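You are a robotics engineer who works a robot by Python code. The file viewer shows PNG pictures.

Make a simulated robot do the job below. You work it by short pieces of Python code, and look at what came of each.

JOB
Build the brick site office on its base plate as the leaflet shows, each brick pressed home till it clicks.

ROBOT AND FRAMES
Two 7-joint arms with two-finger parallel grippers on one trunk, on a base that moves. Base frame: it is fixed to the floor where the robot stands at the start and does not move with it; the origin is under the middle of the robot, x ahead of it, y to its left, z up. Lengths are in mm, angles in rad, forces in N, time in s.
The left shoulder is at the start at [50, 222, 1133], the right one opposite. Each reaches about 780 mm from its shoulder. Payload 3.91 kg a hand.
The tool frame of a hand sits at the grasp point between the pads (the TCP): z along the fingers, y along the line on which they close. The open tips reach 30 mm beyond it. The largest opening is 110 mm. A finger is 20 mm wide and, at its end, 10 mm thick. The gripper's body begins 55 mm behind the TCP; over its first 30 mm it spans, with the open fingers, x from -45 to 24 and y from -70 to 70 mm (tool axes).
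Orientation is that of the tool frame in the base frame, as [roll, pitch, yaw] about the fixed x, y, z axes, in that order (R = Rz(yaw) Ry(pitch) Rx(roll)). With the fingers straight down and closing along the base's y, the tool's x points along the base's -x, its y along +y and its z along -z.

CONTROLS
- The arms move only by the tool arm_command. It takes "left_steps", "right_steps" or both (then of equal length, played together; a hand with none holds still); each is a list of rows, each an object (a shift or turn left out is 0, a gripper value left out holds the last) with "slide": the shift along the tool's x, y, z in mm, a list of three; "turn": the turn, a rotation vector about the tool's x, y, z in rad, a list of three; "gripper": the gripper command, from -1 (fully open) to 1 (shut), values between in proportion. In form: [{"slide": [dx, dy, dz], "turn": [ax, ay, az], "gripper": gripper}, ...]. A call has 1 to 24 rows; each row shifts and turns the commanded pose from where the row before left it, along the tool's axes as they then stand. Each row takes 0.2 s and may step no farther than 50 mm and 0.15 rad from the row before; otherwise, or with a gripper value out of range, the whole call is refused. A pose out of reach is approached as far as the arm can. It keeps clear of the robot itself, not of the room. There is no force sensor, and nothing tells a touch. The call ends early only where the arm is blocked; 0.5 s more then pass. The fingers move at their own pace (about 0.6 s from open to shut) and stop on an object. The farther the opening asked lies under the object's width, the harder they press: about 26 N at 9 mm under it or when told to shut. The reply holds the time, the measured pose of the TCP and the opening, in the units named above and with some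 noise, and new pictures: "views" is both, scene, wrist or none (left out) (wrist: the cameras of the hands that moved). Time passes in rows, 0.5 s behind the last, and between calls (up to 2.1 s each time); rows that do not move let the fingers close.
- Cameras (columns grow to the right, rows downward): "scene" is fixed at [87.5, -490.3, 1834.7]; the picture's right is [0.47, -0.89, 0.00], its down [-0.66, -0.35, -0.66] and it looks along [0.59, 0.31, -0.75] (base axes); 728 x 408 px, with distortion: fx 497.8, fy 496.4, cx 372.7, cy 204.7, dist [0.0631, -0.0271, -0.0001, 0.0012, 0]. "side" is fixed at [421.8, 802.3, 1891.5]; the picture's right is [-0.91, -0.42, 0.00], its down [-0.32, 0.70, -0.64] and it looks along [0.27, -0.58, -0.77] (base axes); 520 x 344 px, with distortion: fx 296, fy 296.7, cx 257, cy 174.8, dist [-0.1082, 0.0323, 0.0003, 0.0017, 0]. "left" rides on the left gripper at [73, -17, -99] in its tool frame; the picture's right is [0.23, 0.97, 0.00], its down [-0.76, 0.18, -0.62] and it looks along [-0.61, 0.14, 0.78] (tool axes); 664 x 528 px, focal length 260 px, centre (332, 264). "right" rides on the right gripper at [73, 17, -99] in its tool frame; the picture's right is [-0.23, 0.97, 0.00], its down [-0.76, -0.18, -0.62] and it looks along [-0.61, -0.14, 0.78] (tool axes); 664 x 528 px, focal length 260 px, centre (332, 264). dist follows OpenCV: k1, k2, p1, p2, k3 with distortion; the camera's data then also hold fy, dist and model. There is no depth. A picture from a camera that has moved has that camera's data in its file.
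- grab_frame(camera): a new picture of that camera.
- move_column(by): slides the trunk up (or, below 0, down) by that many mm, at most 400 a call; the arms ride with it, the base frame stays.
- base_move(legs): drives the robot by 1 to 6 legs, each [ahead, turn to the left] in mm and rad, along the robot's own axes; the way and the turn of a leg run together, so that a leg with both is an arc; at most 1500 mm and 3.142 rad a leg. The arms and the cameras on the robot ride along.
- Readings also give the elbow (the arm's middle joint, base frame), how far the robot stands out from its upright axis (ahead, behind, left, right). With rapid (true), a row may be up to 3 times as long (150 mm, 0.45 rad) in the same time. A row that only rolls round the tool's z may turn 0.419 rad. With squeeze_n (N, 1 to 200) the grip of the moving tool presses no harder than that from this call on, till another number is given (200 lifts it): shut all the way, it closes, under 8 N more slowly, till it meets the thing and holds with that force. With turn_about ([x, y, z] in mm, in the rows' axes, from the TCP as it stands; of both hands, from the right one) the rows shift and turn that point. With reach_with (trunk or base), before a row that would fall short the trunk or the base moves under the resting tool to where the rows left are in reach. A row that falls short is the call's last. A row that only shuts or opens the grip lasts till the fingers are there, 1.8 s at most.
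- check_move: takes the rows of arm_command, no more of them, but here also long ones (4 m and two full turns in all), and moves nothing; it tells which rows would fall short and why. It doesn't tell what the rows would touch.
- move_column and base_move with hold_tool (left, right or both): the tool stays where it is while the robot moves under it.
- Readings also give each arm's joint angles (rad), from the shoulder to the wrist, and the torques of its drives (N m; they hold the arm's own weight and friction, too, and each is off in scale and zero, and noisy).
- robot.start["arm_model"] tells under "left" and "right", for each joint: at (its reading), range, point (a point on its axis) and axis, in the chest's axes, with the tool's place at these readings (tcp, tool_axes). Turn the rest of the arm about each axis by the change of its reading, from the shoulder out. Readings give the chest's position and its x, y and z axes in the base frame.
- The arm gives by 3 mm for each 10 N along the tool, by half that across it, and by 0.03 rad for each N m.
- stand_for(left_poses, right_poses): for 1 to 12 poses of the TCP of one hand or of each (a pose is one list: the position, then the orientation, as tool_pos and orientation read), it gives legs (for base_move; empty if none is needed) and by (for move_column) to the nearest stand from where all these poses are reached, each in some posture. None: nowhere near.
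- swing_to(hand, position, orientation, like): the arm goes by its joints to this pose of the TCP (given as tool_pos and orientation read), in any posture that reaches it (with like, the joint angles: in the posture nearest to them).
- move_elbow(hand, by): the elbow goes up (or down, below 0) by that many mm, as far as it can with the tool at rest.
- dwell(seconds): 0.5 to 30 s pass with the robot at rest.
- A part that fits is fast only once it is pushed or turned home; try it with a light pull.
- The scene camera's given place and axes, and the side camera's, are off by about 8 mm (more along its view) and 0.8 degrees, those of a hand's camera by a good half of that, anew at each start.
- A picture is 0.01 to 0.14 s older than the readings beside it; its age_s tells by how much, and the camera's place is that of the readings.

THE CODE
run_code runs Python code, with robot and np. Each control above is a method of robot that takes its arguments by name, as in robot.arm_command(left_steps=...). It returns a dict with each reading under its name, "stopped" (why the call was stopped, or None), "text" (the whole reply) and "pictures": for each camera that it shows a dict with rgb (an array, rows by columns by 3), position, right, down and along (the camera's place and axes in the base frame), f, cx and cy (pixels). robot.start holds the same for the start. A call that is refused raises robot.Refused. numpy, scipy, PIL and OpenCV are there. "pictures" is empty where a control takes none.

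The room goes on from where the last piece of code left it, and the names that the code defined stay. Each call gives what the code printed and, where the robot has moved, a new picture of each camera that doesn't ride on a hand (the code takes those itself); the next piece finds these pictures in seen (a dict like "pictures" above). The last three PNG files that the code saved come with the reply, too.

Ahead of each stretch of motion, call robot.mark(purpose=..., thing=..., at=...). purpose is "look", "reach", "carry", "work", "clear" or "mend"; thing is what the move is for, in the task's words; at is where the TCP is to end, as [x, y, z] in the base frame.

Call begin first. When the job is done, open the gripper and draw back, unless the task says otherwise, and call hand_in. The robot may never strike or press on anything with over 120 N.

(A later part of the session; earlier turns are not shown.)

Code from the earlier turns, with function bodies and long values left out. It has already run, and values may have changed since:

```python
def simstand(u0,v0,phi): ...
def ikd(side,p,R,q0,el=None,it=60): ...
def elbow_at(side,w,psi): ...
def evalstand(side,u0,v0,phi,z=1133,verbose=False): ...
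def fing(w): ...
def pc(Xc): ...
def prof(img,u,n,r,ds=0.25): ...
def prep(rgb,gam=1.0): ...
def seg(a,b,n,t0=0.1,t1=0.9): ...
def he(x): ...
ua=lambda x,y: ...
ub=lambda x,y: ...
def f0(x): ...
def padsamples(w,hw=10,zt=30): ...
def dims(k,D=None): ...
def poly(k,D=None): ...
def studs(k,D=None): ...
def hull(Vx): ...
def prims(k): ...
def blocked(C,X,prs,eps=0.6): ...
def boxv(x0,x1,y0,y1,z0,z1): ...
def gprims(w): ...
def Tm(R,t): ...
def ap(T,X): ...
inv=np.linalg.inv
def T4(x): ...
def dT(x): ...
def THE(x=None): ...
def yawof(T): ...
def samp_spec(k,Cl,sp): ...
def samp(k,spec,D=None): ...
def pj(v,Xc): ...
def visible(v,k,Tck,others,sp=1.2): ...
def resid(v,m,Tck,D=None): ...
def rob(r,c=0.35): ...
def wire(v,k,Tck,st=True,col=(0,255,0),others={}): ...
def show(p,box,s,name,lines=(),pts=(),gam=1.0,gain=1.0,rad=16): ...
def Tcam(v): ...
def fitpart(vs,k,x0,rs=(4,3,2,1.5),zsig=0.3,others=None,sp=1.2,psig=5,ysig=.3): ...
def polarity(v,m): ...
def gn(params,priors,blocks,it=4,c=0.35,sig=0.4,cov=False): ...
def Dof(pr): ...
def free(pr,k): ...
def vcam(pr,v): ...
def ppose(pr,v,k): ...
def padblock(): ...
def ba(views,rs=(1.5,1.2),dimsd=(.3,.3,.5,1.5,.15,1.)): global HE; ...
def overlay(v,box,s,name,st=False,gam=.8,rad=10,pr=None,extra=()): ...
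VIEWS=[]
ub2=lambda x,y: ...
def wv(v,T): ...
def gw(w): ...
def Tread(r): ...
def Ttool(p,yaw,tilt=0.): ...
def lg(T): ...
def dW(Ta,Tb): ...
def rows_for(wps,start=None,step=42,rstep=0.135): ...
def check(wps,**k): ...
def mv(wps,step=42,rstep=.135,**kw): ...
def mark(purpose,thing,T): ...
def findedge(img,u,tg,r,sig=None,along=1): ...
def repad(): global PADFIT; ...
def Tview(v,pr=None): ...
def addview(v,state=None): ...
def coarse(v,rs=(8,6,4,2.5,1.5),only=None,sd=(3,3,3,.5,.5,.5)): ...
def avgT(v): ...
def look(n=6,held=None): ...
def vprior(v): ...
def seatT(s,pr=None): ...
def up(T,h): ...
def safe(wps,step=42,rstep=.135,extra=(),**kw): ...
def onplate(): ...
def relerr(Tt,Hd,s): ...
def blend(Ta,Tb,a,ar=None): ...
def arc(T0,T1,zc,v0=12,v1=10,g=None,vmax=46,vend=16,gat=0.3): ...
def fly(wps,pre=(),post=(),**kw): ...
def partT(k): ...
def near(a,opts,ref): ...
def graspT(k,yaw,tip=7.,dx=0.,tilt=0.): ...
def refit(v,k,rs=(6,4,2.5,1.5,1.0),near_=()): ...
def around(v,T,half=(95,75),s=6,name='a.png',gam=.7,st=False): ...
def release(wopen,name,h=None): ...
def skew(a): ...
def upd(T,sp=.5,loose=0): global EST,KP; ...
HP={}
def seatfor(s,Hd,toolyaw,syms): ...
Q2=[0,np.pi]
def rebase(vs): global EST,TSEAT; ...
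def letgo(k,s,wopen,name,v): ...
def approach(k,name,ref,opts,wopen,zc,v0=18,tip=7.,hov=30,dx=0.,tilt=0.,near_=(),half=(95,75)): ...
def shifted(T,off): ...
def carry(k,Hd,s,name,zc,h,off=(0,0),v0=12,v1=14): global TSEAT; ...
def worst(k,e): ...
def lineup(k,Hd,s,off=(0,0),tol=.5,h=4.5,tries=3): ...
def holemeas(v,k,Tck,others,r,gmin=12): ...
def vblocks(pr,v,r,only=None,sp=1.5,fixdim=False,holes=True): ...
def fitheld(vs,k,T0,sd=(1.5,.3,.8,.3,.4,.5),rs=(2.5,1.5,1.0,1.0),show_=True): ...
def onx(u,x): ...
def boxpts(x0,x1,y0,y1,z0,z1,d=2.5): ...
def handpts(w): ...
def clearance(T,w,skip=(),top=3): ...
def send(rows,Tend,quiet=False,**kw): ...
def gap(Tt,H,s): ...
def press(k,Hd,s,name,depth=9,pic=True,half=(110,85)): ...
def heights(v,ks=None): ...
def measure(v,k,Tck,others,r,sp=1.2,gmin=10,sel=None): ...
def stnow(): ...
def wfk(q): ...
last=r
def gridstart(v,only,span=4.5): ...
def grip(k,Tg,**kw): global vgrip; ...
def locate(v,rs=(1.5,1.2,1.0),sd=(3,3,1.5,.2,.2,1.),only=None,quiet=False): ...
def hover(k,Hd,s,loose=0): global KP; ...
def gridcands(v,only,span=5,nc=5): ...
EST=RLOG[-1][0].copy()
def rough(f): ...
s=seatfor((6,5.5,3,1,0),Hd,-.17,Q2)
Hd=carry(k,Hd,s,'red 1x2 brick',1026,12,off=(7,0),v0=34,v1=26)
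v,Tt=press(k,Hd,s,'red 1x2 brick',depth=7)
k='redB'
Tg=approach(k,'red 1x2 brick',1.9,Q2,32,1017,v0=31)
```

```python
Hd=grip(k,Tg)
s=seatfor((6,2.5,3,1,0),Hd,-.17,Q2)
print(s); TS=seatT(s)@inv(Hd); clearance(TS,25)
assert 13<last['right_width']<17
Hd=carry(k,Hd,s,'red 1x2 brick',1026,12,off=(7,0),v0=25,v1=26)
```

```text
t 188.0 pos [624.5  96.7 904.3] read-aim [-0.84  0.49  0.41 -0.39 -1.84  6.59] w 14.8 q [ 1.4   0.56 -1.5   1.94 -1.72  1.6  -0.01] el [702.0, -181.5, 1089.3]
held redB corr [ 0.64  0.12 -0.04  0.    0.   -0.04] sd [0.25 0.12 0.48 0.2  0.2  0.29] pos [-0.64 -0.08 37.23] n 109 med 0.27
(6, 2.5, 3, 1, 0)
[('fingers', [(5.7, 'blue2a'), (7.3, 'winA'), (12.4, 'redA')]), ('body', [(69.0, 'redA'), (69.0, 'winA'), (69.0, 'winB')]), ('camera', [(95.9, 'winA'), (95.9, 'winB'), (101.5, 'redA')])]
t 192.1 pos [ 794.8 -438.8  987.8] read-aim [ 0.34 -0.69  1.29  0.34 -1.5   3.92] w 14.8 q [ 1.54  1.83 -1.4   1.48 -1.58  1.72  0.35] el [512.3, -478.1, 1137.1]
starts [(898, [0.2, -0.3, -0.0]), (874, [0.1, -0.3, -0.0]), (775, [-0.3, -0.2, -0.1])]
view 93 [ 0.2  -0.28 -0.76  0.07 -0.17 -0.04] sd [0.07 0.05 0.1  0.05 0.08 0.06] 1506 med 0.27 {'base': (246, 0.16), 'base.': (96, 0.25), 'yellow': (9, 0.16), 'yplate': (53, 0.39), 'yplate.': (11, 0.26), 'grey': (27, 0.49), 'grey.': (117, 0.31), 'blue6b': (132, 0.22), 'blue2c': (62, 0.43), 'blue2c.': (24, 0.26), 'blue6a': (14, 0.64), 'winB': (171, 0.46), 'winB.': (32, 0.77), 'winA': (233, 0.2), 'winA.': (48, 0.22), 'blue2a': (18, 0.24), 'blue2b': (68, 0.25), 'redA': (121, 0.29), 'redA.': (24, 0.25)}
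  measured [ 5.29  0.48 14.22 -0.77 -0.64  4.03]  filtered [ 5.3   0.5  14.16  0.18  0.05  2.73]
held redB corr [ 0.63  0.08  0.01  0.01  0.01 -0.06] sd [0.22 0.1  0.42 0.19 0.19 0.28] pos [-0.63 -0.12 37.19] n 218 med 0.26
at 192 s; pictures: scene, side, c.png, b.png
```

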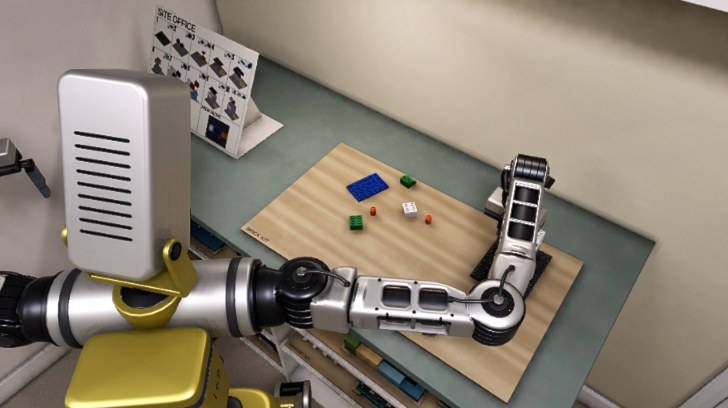

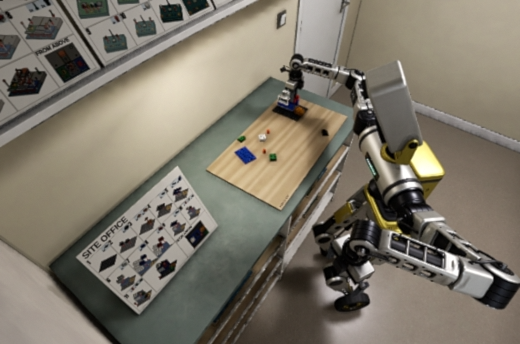

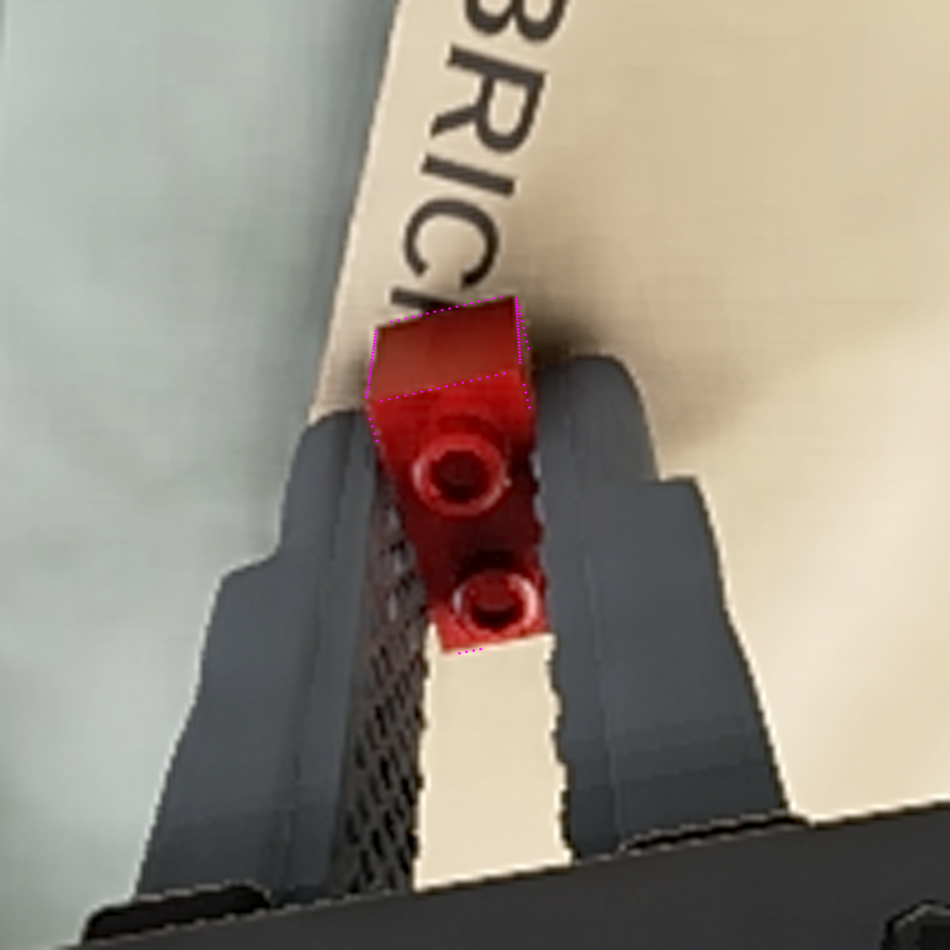

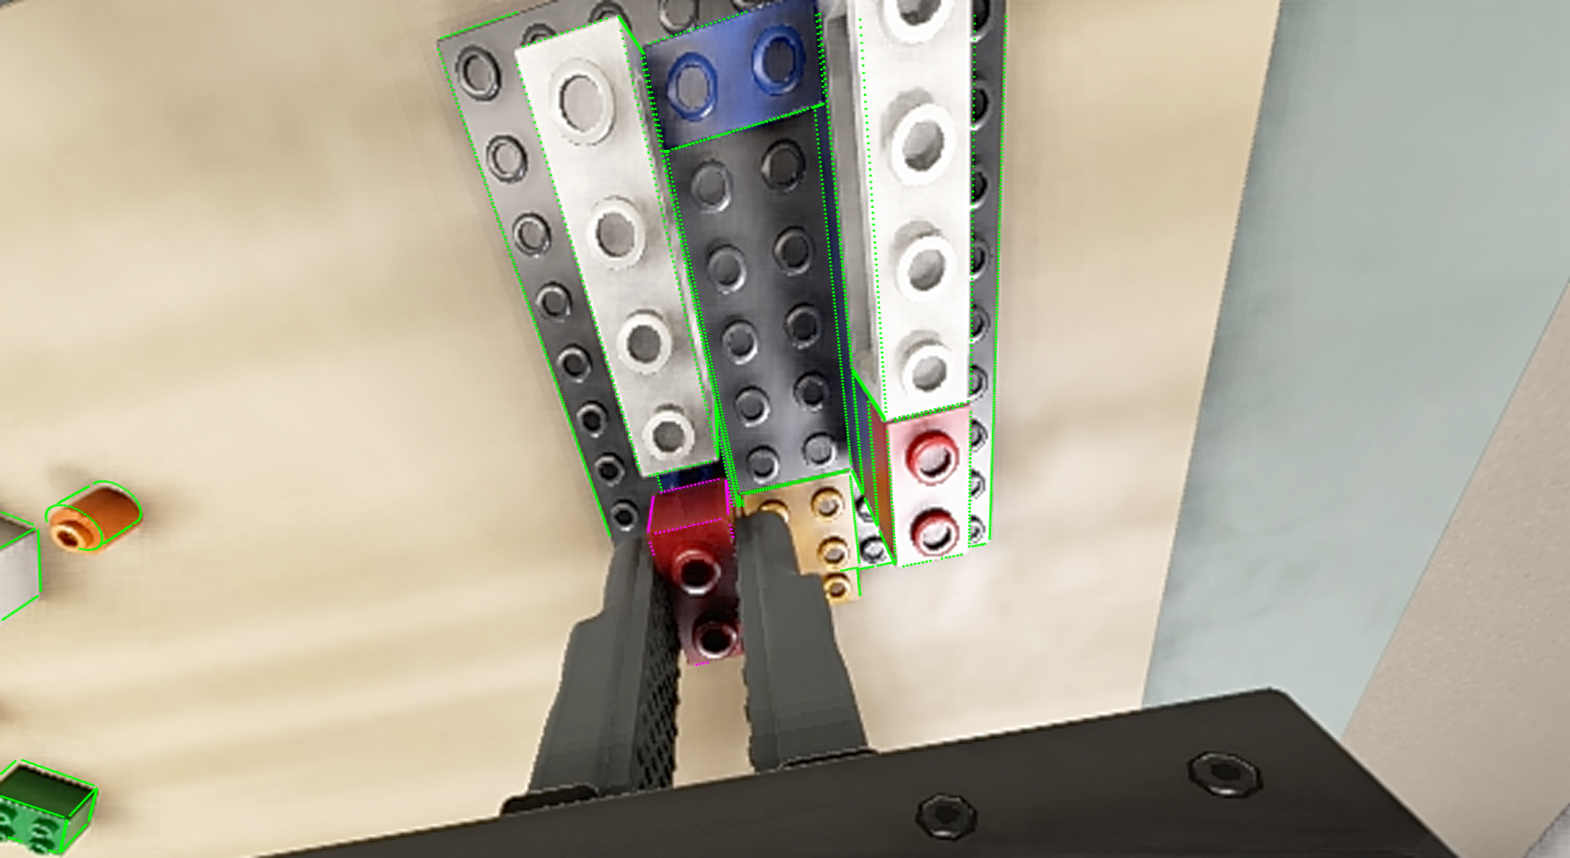

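```python
heights(VIEWS[-1],['winA','winB','blue2b','redA'])
ok=lineup(k,Hd,s,off=(.5,0),tol=.9,h=4.6,tries=1)
print(ok)
if ok:
    v,Tt=press(k,Hd,s,'red 1x2 brick',depth=7)
```

```text
winB dz -0.39 +- 0.29 tilt [-11.6  -1.2] n 300
    winA dz -0.22 +- 0.23 tilt [ 1.4 -2.5] n 392
    blue2b dz 0.17 +- 0.98 tilt [1.1 0.7] n 102
    redA dz -0.16 +- 0.25 tilt [-1.6 -0.8] n 204
t 192.9 pos [ 800.7 -439.5  978.5] read-aim [-0.16 -0.3  -0.56  0.38 -0.52  3.69] w 14.8 q [ 1.53  1.82 -1.42  1.46 -1.57  1.68  0.35] el [516.2, -473.4, 1139.2]
starts [(868, [-0.4, 0.1, -0.1]), (738, [-0.8, 0.2, -0.2]), (636, [-1.9, 0.2, -0.4])]
view 94 [-0.37  0.12 -0.64  0.23 -0.19 -0.09] sd [0.06 0.04 0.09 0.05 0.08 0.05] 1427 med 0.26 {'base': (248, 0.14), 'base.': (81, 0.27), 'yellow': (6, 0.19), 'yplate': (40, 0.38), 'yplate.': (12, 0.2), 'grey': (17, 0.45), 'grey.': (105, 0.36), 'blue6b': (128, 0.27), 'blue2c': (66, 0.74), 'blue2c.': (24, 0.27), 'winB': (174, 0.34), 'winB.': (29, 0.68), 'winA': (230, 0.19), 'winA.': (48, 0.25), 'blue2a': (14, 0.11), 'blue2b': (62, 0.25), 'redA': (119, 0.29), 'redA.': (24, 0.22)}
  measured [ 1.33  0.08  4.59 -1.1  -1.48  4.71]  filtered [ 1.11  0.09  4.59 -0.09 -0.16  1.9 ]
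t 193.4 pos [ 800.5 -438.4  978.2] read-aim [-0.86  0.88 -0.46 -0.79 -0.33 -5.31] w 14.7 q [ 1.53  1.82 -1.42  1.46 -1.57  1.68  0.35] el [516.2, -473.4, 1139.2]
starts [(872, [-0.0, 0.6, -0.3]), (782, [-0.3, 0.6, -0.4]), (573, [-1.2, 0.6, -0.8])]
view 95 [-0.04  0.59 -0.67  0.15 -0.11 -0.34] sd [0.06 0.04 0.09 0.05 0.07 0.06] 1441 med 0.27 {'base': (251, 0.17), 'base.': (83, 0.29), 'yellow': (7, 0.28), 'yplate': (41, 0.35), 'yplate.': (12, 0.23), 'grey': (17, 0.46), 'grey.': (106, 0.33), 'blue6b': (131, 0.24), 'blue2c': (66, 0.73), 'blue2c.': (24, 0.3), 'blue6a': (9, 0.22), 'winB': (166, 0.32), 'winB.': (28, 0.73), 'winA': (233, 0.21), 'winA.': (48, 0.15), 'blue2a': (14, 0.14), 'blue2b': (64, 0.26), 'redA': (117, 0.28), 'redA.': (24, 0.23)}
  measured [ 0.84  0.18  4.55 -1.14 -0.04 -1.72]  filtered [ 0.65  0.17  4.47 -0.09 -0.   -0.5 ]
True
t 194.8 pos [ 800.4 -437.9  973.8] read-aim [-0.96  1.38  6.34 -6.38 -9.53 -6.33] w 14.8 q [ 1.52  1.82 -1.44  1.46 -1.57  1.65  0.36] el [516.2, -473.4, 1139.2]
starts [(761, [0.7, 1.5, -0.1]), (567, [-0.8, 1.5, -0.3]), (524, [0.5, 1.5, -1.0])]
view 96 [ 0.79  1.54 -0.43  1.4  -0.37  0.03] sd [0.06 0.04 0.09 0.05 0.08 0.06] 1441 med 0.29 {'base': (251, 0.13), 'base.': (84, 0.32), 'yellow': (6, 0.3), 'yplate': (40, 0.41), 'yplate.': (10, 0.57), 'grey': (18, 0.42), 'grey.': (103, 0.38), 'blue6b': (135, 0.3), 'blue2c': (71, 0.7), 'blue2c.': (24, 0.22), 'blue6a': (7, 0.13), 'winB': (165, 0.42), 'winB.': (26, 0.58), 'winA': (231, 0.24), 'winA.': (48, 0.19), 'blue2a': (14, 0.28), 'blue2b': (67, 0.29), 'redA': (117, 0.32), 'redA.': (24, 0.33)}
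  by the old grip [-0.2  -0.01  0.14 -9.65  5.22 -6.5 ] gap -0.18
held redB corr [-0.13 -0.21 -0.96  0.06 -0.08  0.04] sd [0.26 0.13 0.63 0.47 0.49 0.29] pos [-0.5  -0.33 38.15] n 63 med 0.13
  refitted [-0.34 -0.23 -0.82 -9.03  4.4  -6.11] gap -1.27
at 195 s; pictures: scene, side, a.png
```

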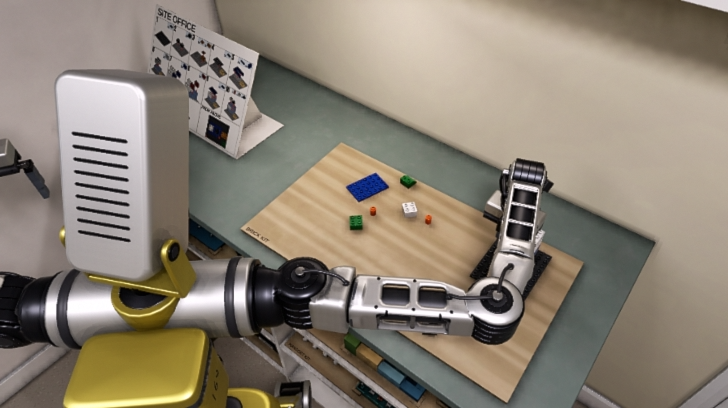

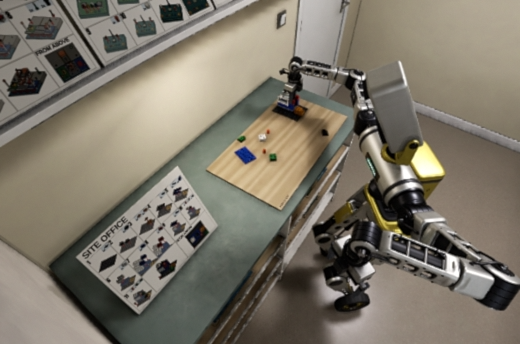

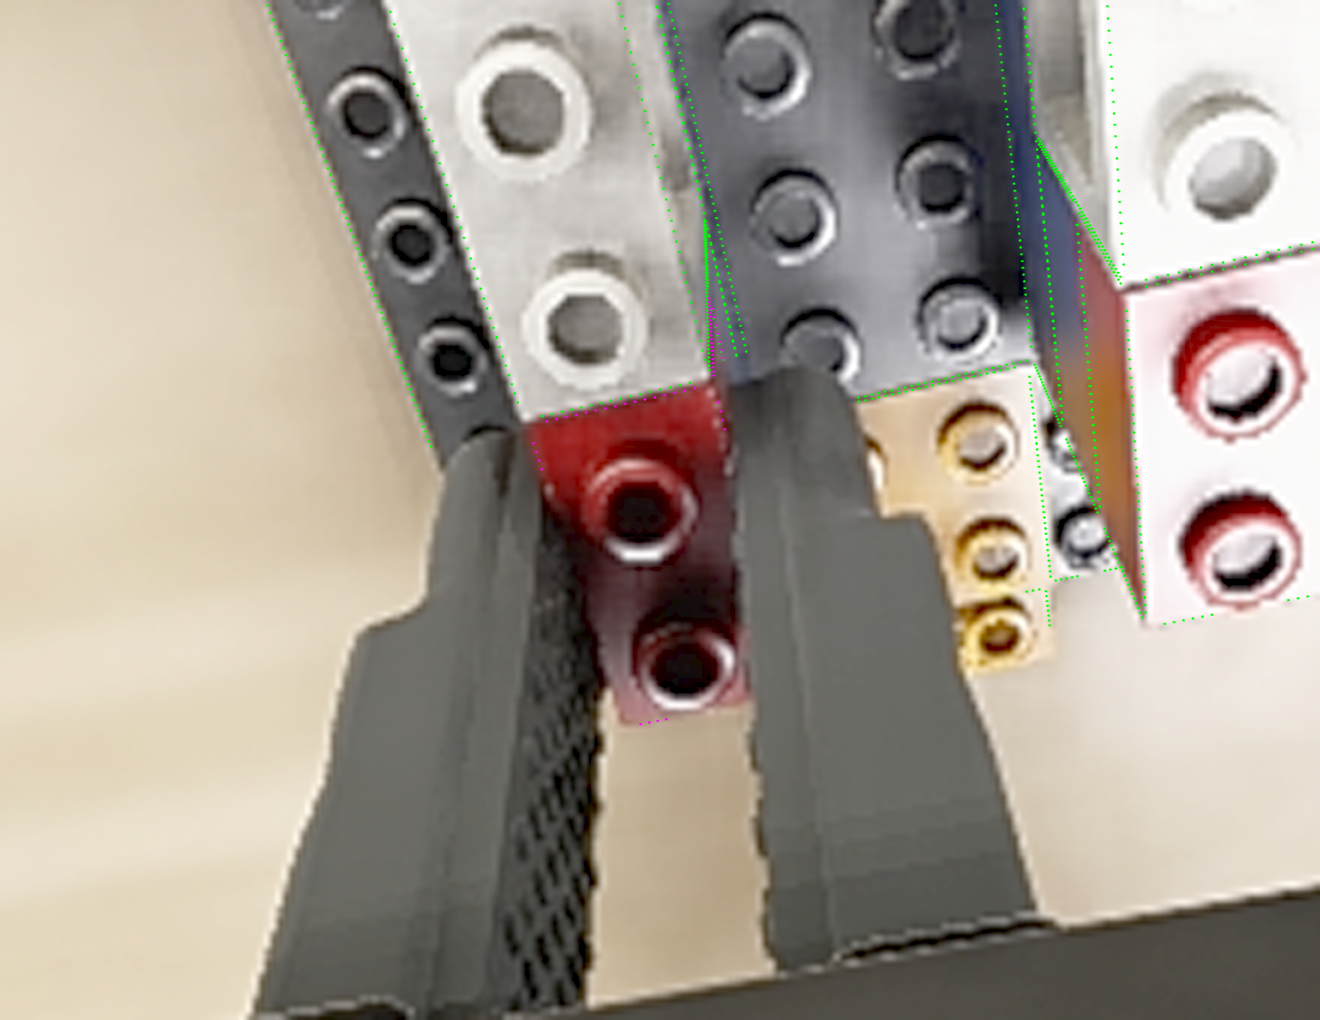

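```python
letgo(k,s,25,'red 1x2 brick',v)
k='blueplate'
T=graspT(k,-.502,tip=.8); clearance(T,80,skip=(k,)); print(HP['grey'][0][:3,3])
Tg=approach(k,'blue roof plate',-.17,Q2,80,1015,v0=31,tip=.8,hov=36,near_=('white','gslope','orA'),half=(130,110))
print(np.round(dW(EST,Tg),1)); clearance(Tg,80,skip=(k,))
```

```text
plate [ 812.39 -464.23  297.82] shift [-0.19  1.11 -0.55 -1.58]
[('fingers', [(31.3, 'orA'), (60.8, 'white'), (69.5, 'green')]), ('body', [(62.9, 'orA'), (70.3, 'green'), (76.0, 'white')]), ('camera', [(89.6, 'gslope'), (114.7, 'white'), (126.1, 'orA')])]
[ 0.   -0.2  31.94]
yaw -0.507257750906062
t 199.1 pos [885.  -51.7 933.8] read-aim [ 0.9  -0.51  0.11 -0.94 -2.91 -3.74] w 80.3 q [ 1.45  0.88 -1.4   1.27 -1.67  1.62  1.44] el [696.6, -269.5, 1111.8]
refit blueplate [883.19 -51.35 -50.58] moved [-0.9  -0.16  0.15] view [ 0.38  0.2   0.92 -0.04 -0.   -0.02] {'blueplate': (233, 0.09), 'blueplate.': (285, 0.18), 'gslope': (20, 0.24), 'white': (117, 0.15), 'white.': (48, 0.25)}
[ 1.5 -0.8 35.2 -0.4 -0.2 -2.6]
[('fingers', [(30.2, 'orA'), (59.4, 'white'), (68.4, 'green')]), ('body', [(62.8, 'orA'), (69.9, 'green'), (75.2, 'white')]), ('camera', [(89.6, 'gslope'), (113.7, 'white'), (125.3, 'orA')])]
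at 199 s; pictures: scene, side, c.png
```

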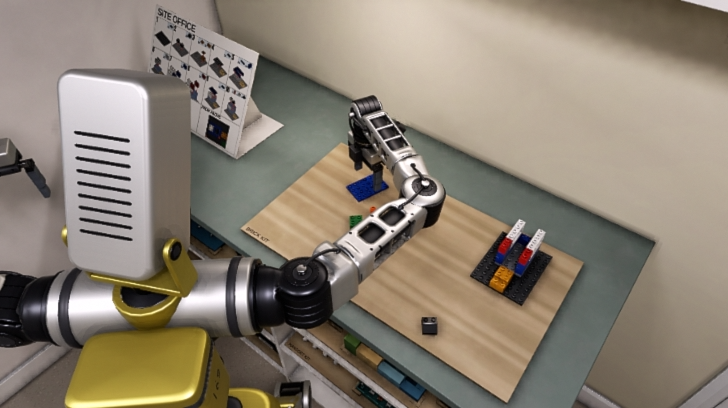

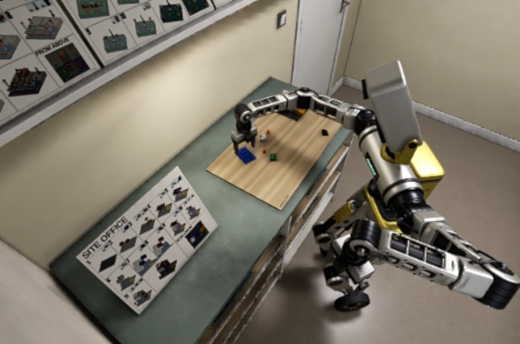

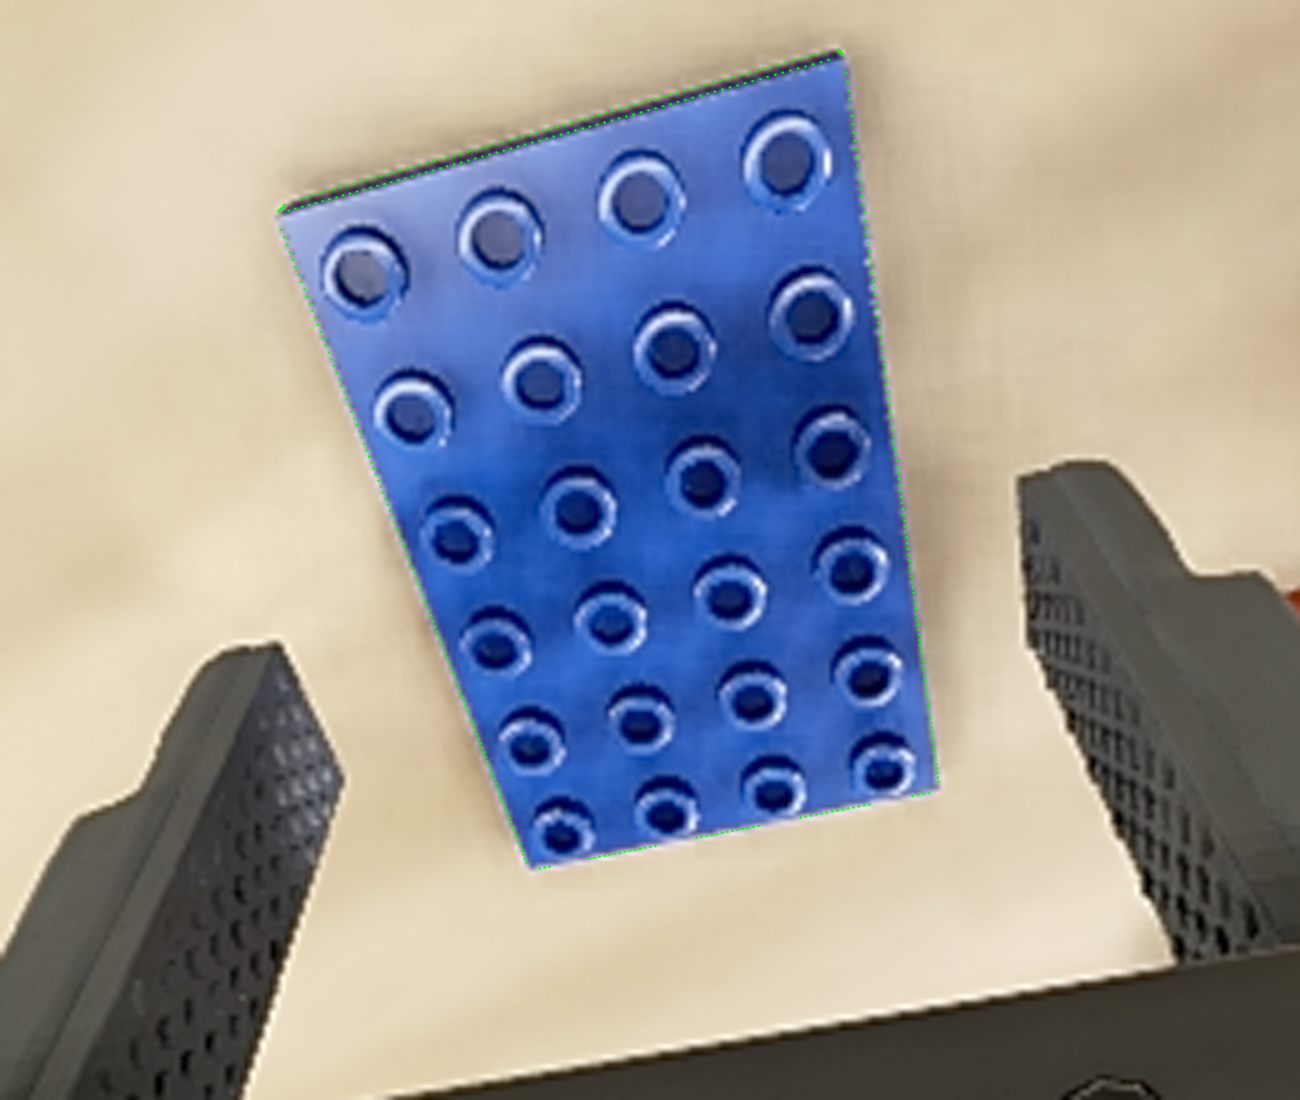

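```python
Hd=grip(k,Tg)
s=seatfor((4,4,4,1,0),Hd,-.17,Q2)
print(s); TS=seatT(s)@inv(Hd); clearance(TS,64); print(TS[:3,3])
```

```text
t 201.0 pos [884.  -51.3 899.7] read-aim [ 0.81  0.05  2.01 -3.81 -3.61  2.77] w 63.0 q [ 1.39  0.87 -1.41  1.26 -1.69  1.55  1.44] el [694.8, -268.0, 1097.7]
held blueplate corr [-0.56 -0.01 -0.11 -0.08 -0.05 -0.35] sd [0.05 0.03 0.1  0.17 0.15 0.09] pos [-0.56 -0.19 32.02] n 622 med 0.17
(4, 4, 4, 1, 3.141592653589793)
[('fingers', [(0.0, 'winA'), (0.4, 'winB'), (6.7, 'redB')]), ('body', [(82.8, 'redA'), (82.8, 'redB'), (82.9, 'winB')]), ('camera', [(110.2, 'winB'), (110.6, 'winA'), (127.6, 'redA')])]
[ 828.56 -467.11  988.5 ]
at 201 s; pictures: scene, side, c.png
```

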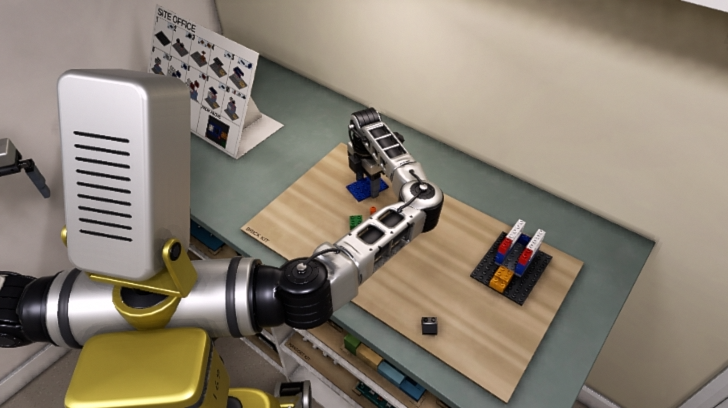

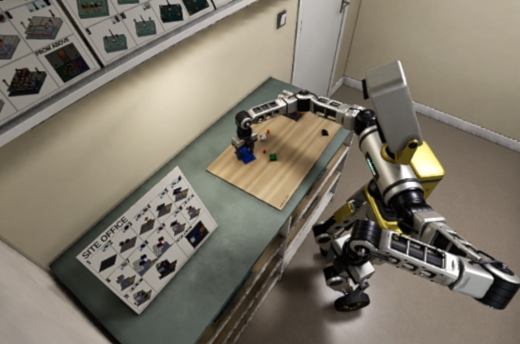

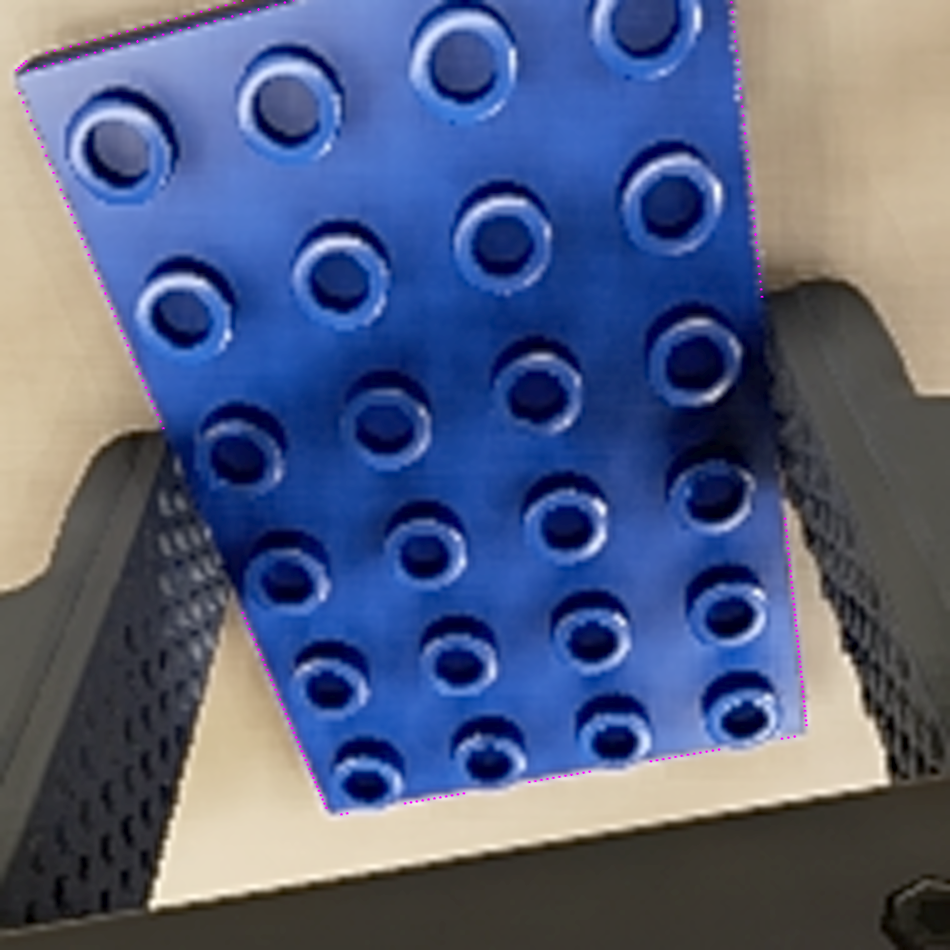

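```python
Hd=carry(k,Hd,s,'blue roof plate',1028,13,off=(0,0),v0=34,v1=12)
```

```text
t 204.4 pos [ 829.  -468.   999.3] read-aim [ 0.44 -0.89 -2.2   5.12  1.69 -2.08] w 62.8 q [ 1.49  1.72 -1.3   1.22 -1.62  1.75  0.2 ] el [543.1, -461.7, 1138.1]
starts [(399, [-0.3, -0.5, 0.2]), (398, [-0.3, -0.6, 0.3]), (388, [-0.4, -0.6, 0.4])]
view 99 [-0.4  -0.72  0.09  0.1  -0.23  0.32] sd [0.11 0.16 0.26 0.13 0.11 0.13] 550 med 0.17 {'base': (112, 0.21), 'blackB': (76, 0.09), 'grey': (6, 0.26), 'blue6b': (48, 0.23), 'blue2c': (79, 0.24), 'blue6a': (56, 0.37), 'winB': (83, 0.47), 'winA': (90, 0.14)}
  measured [ 0.66  0.5  10.83 -5.83 -3.97 -4.43]  filtered [ 0.53  0.64 10.9  -0.83 -0.41 -2.9 ]
held blueplate corr [-0.56 -0.01 -0.13 -0.08 -0.08 -0.4 ] sd [0.04 0.03 0.07 0.16 0.13 0.07] pos [-0.56 -0.19 32.04] n 1251 med 0.19
at 204 s; pictures: scene, side, b.png
```

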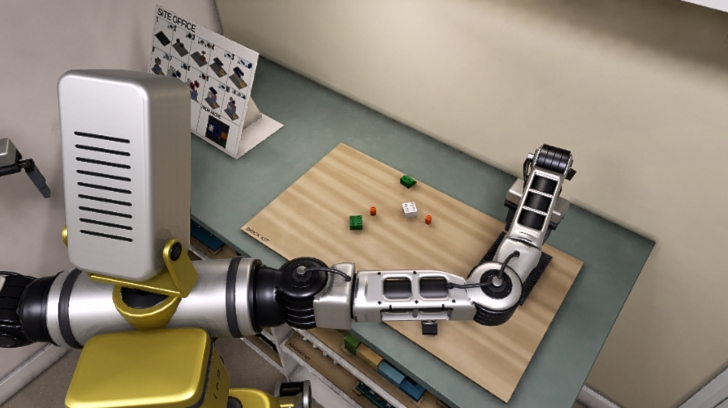

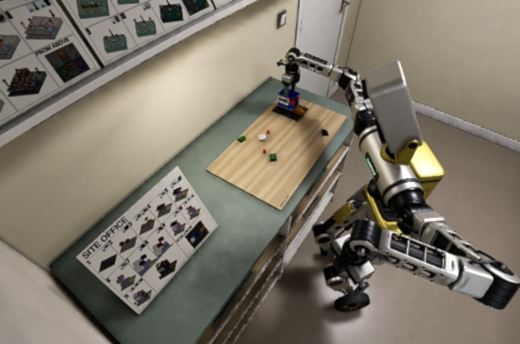

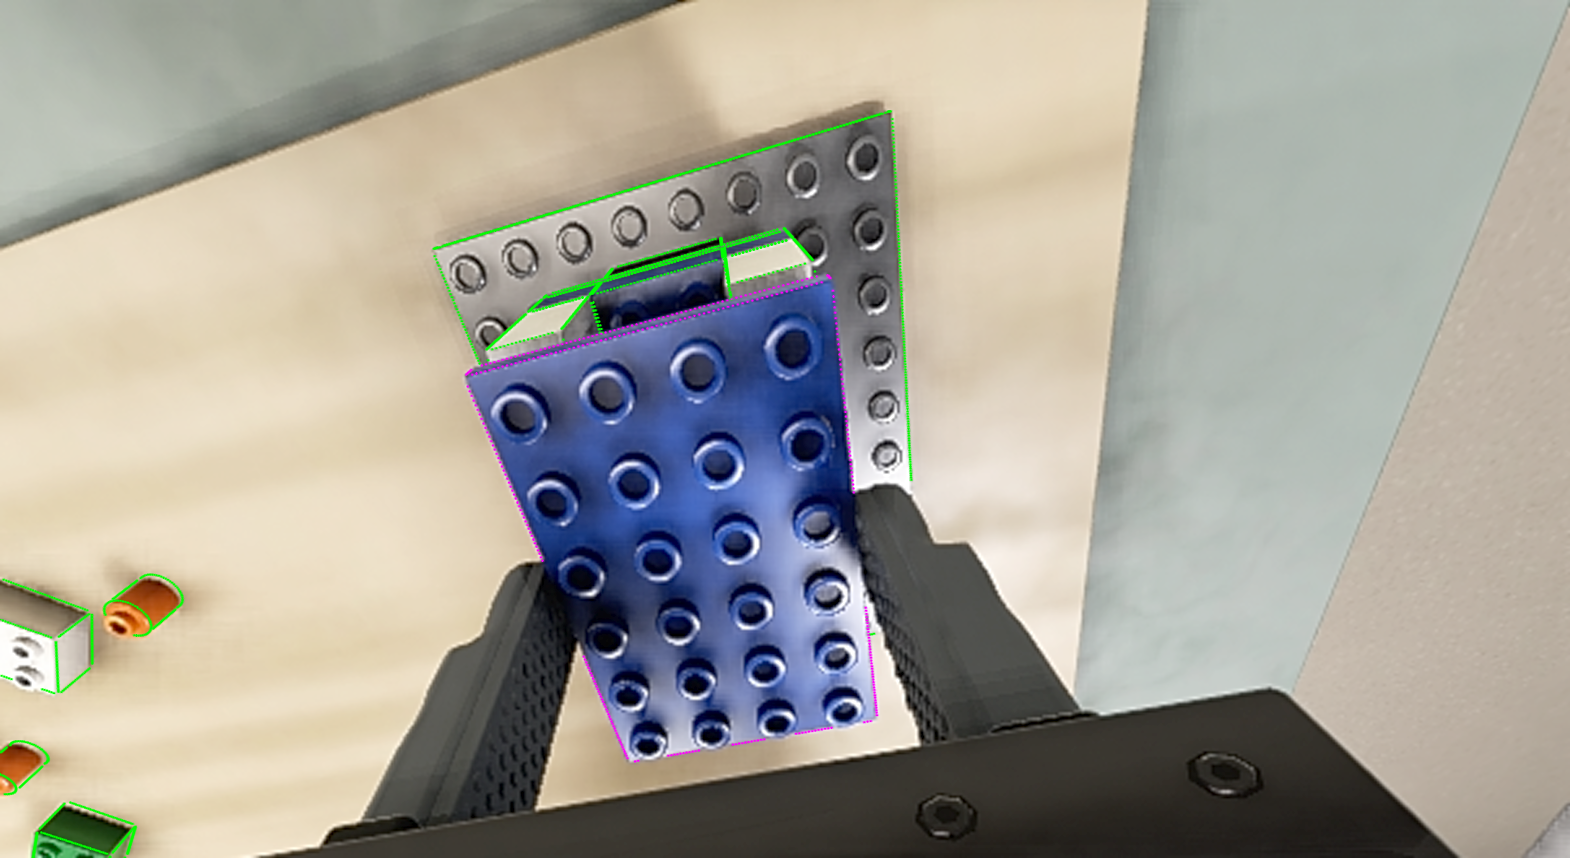

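```python
ok=lineup(k,Hd,s,off=(0,-.15),tol=.75,h=4.8,tries=1)
print(ok); v=VIEWS[-1]; overlay(v,(200,20,420,200),6,'a.png',gam=.8)
```

```text
t 204.9 pos [ 828.4 -467.7  993.7] read-aim [-0.19 -0.74  0.38  4.7  -0.63 -2.56] w 62.8 q [ 1.48  1.72 -1.32  1.22 -1.61  1.72  0.21] el [543.1, -461.7, 1138.1]
starts [(504, [0.9, -1.5, 0.2]), (492, [0.9, -1.5, 0.3]), (484, [0.9, -1.3, 0.1])]
view 100 [ 0.88 -1.51 -0.45  0.06 -0.24  0.2 ] sd [0.11 0.11 0.22 0.1  0.11 0.1 ] 747 med 0.22 {'base': (114, 0.24), 'base.': (142, 0.25), 'blackB': (77, 0.07), 'grey': (6, 0.6), 'blue6b': (50, 0.09), 'blue2c': (90, 0.32), 'blue6a': (52, 0.41), 'winB': (111, 0.47), 'winA': (86, 0.17), 'redA': (19, 0.33)}
  measured [-0.49 -1.7   5.45 -5.43 -2.52 -4.06]  filtered [-0.44 -1.24  5.3  -0.45 -0.23 -1.61]
t 205.4 pos [ 829.  -468.3  993.8] read-aim [ 0.43 -1.19  1.08  5.38 -2.74  5.45] w 62.8 q [ 1.48  1.72 -1.32  1.22 -1.61  1.72  0.2 ] el [543.1, -461.7, 1138.1]
starts [(466, [0.2, -1.2, 0.3]), (464, [0.3, -1.1, 0.3]), (450, [0.1, -1.7, 0.7])]
view 101 [ 0.22 -1.32 -0.    0.05 -0.23  0.28] sd [0.11 0.15 0.23 0.13 0.12 0.11] 677 med 0.19 {'base': (114, 0.25), 'base.': (140, 0.25), 'blackB': (76, 0.05), 'grey': (6, 0.29), 'blue6b': (50, 0.1), 'blue2c': (79, 0.3), 'blue6a': (54, 0.42), 'winB': (72, 0.6), 'winA': (86, 0.16)}
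  measured [-0.69 -0.58  4.78 -5.99 -1.86  3.61]  filtered [-0.57 -0.31  4.64 -0.47 -0.15  1.04]
False
at 205 s; pictures: scene, side, a.png
```

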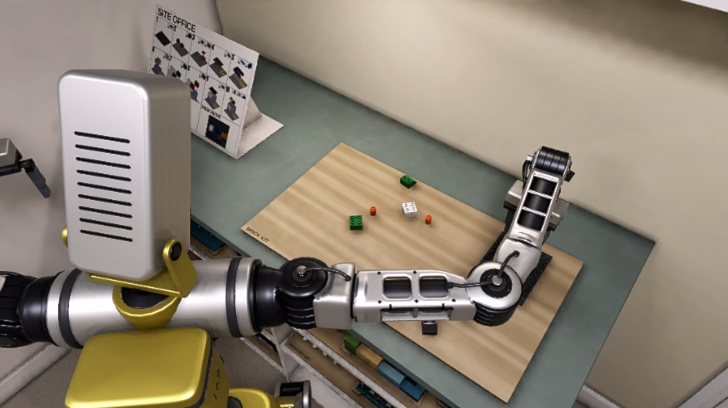

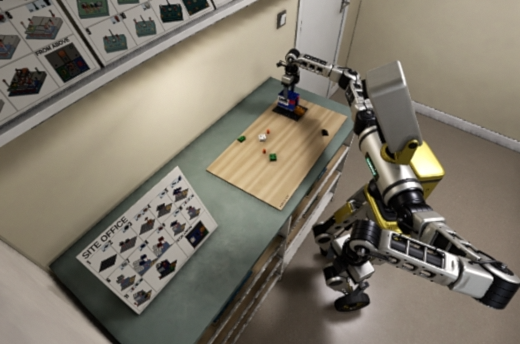

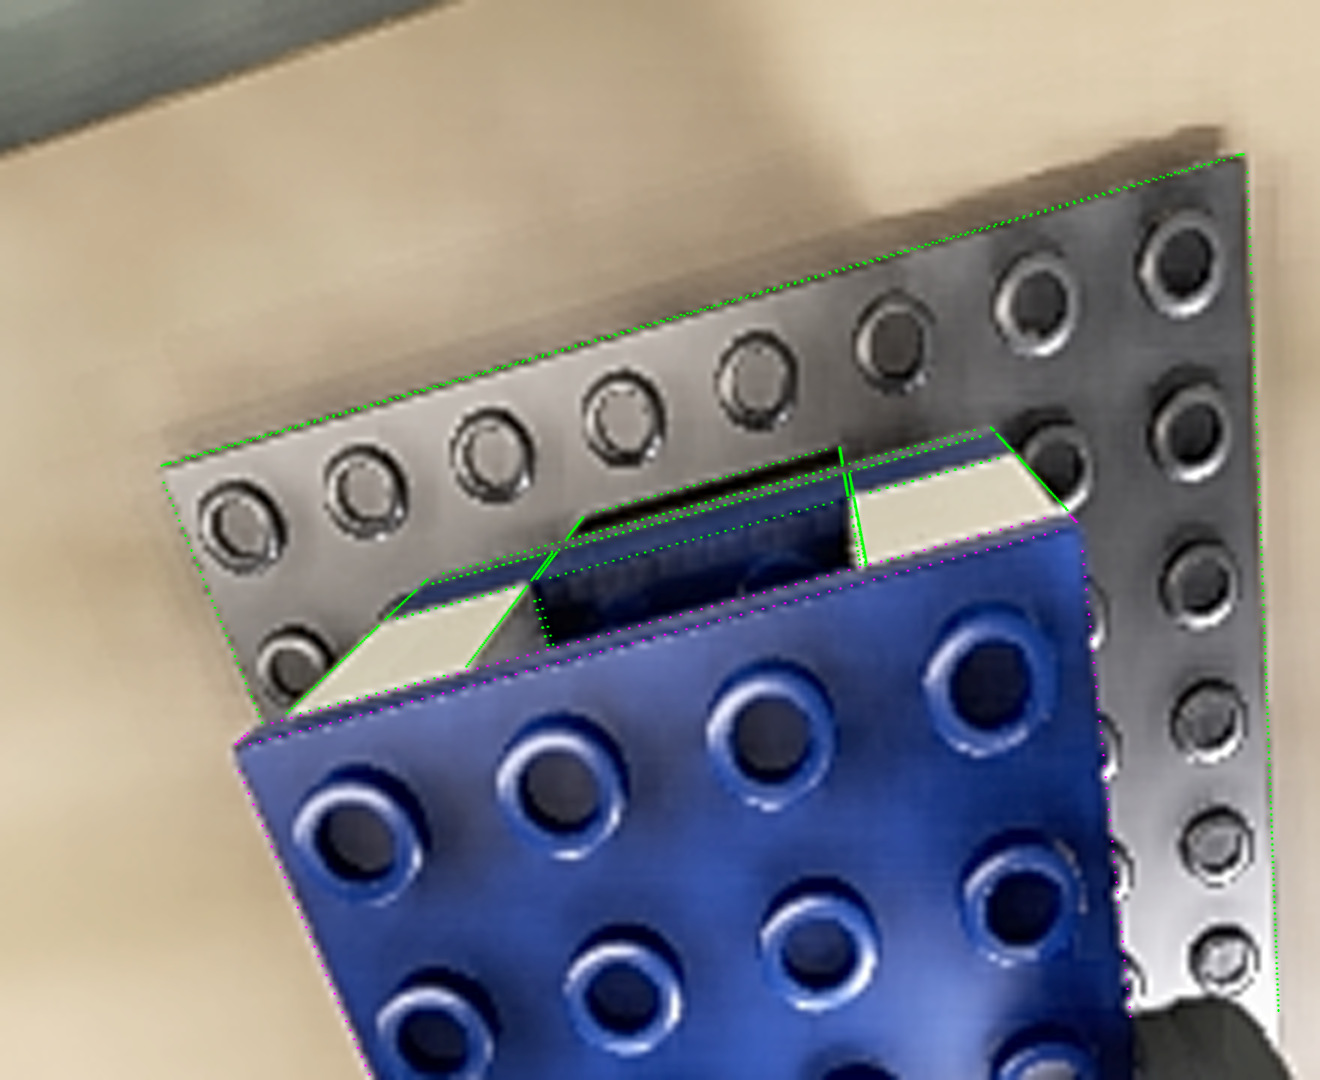

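```python
v,Tt=press(k,Hd,s,'blue roof plate',depth=15,half=(130,130))
heights(v,['winA','winB'])
```

```text
t 207.4 pos [ 827.  -466.2  989. ] read-aim [ -1.57   0.91  15.48 -11.   -15.33   2.31] w 62.6 q [ 1.57  1.73 -1.42  1.24 -1.63  1.7   0.21] el [540.6, -462.7, 1136.0]
starts [(486, [0.7, 0.1, 0.0]), (455, [0.6, -0.4, 0.2]), (455, [0.7, 0.1, -0.3])]
view 102 [ 0.61 -0.1   0.15  0.51 -0.25  0.08] sd [0.11 0.15 0.23 0.14 0.12 0.1 ] 693 med 0.22 {'base': (111, 0.26), 'base.': (142, 0.26), 'blackB': (77, 0.08), 'grey': (6, 0.26), 'blue6b': (50, 0.12), 'blue2c': (85, 0.39), 'blue6a': (54, 0.42), 'winB': (82, 0.52), 'winA': (86, 0.15)}
  by the old grip [-0.03 -0.46 -0.    3.14 14.08  1.52] gap 0.13
held blueplate corr [ 0.08 -0.03  0.49  0.27  0.7   0.04] sd [0.07 0.04 0.12 0.3  0.22 0.11] pos [-0.48 -0.16 31.55] n 531 med 0.21
  refitted [-0.11 -0.43  0.49  0.48  7.07  1.94] gap 0.48
    winB dz -0.53 +- 0.89 tilt [-10.2  -1.1] n 121
    winA dz 0.79 +- 0.79 tilt [-2.1  0.9] n 125
at 207 s; pictures: scene, side, a.png
```

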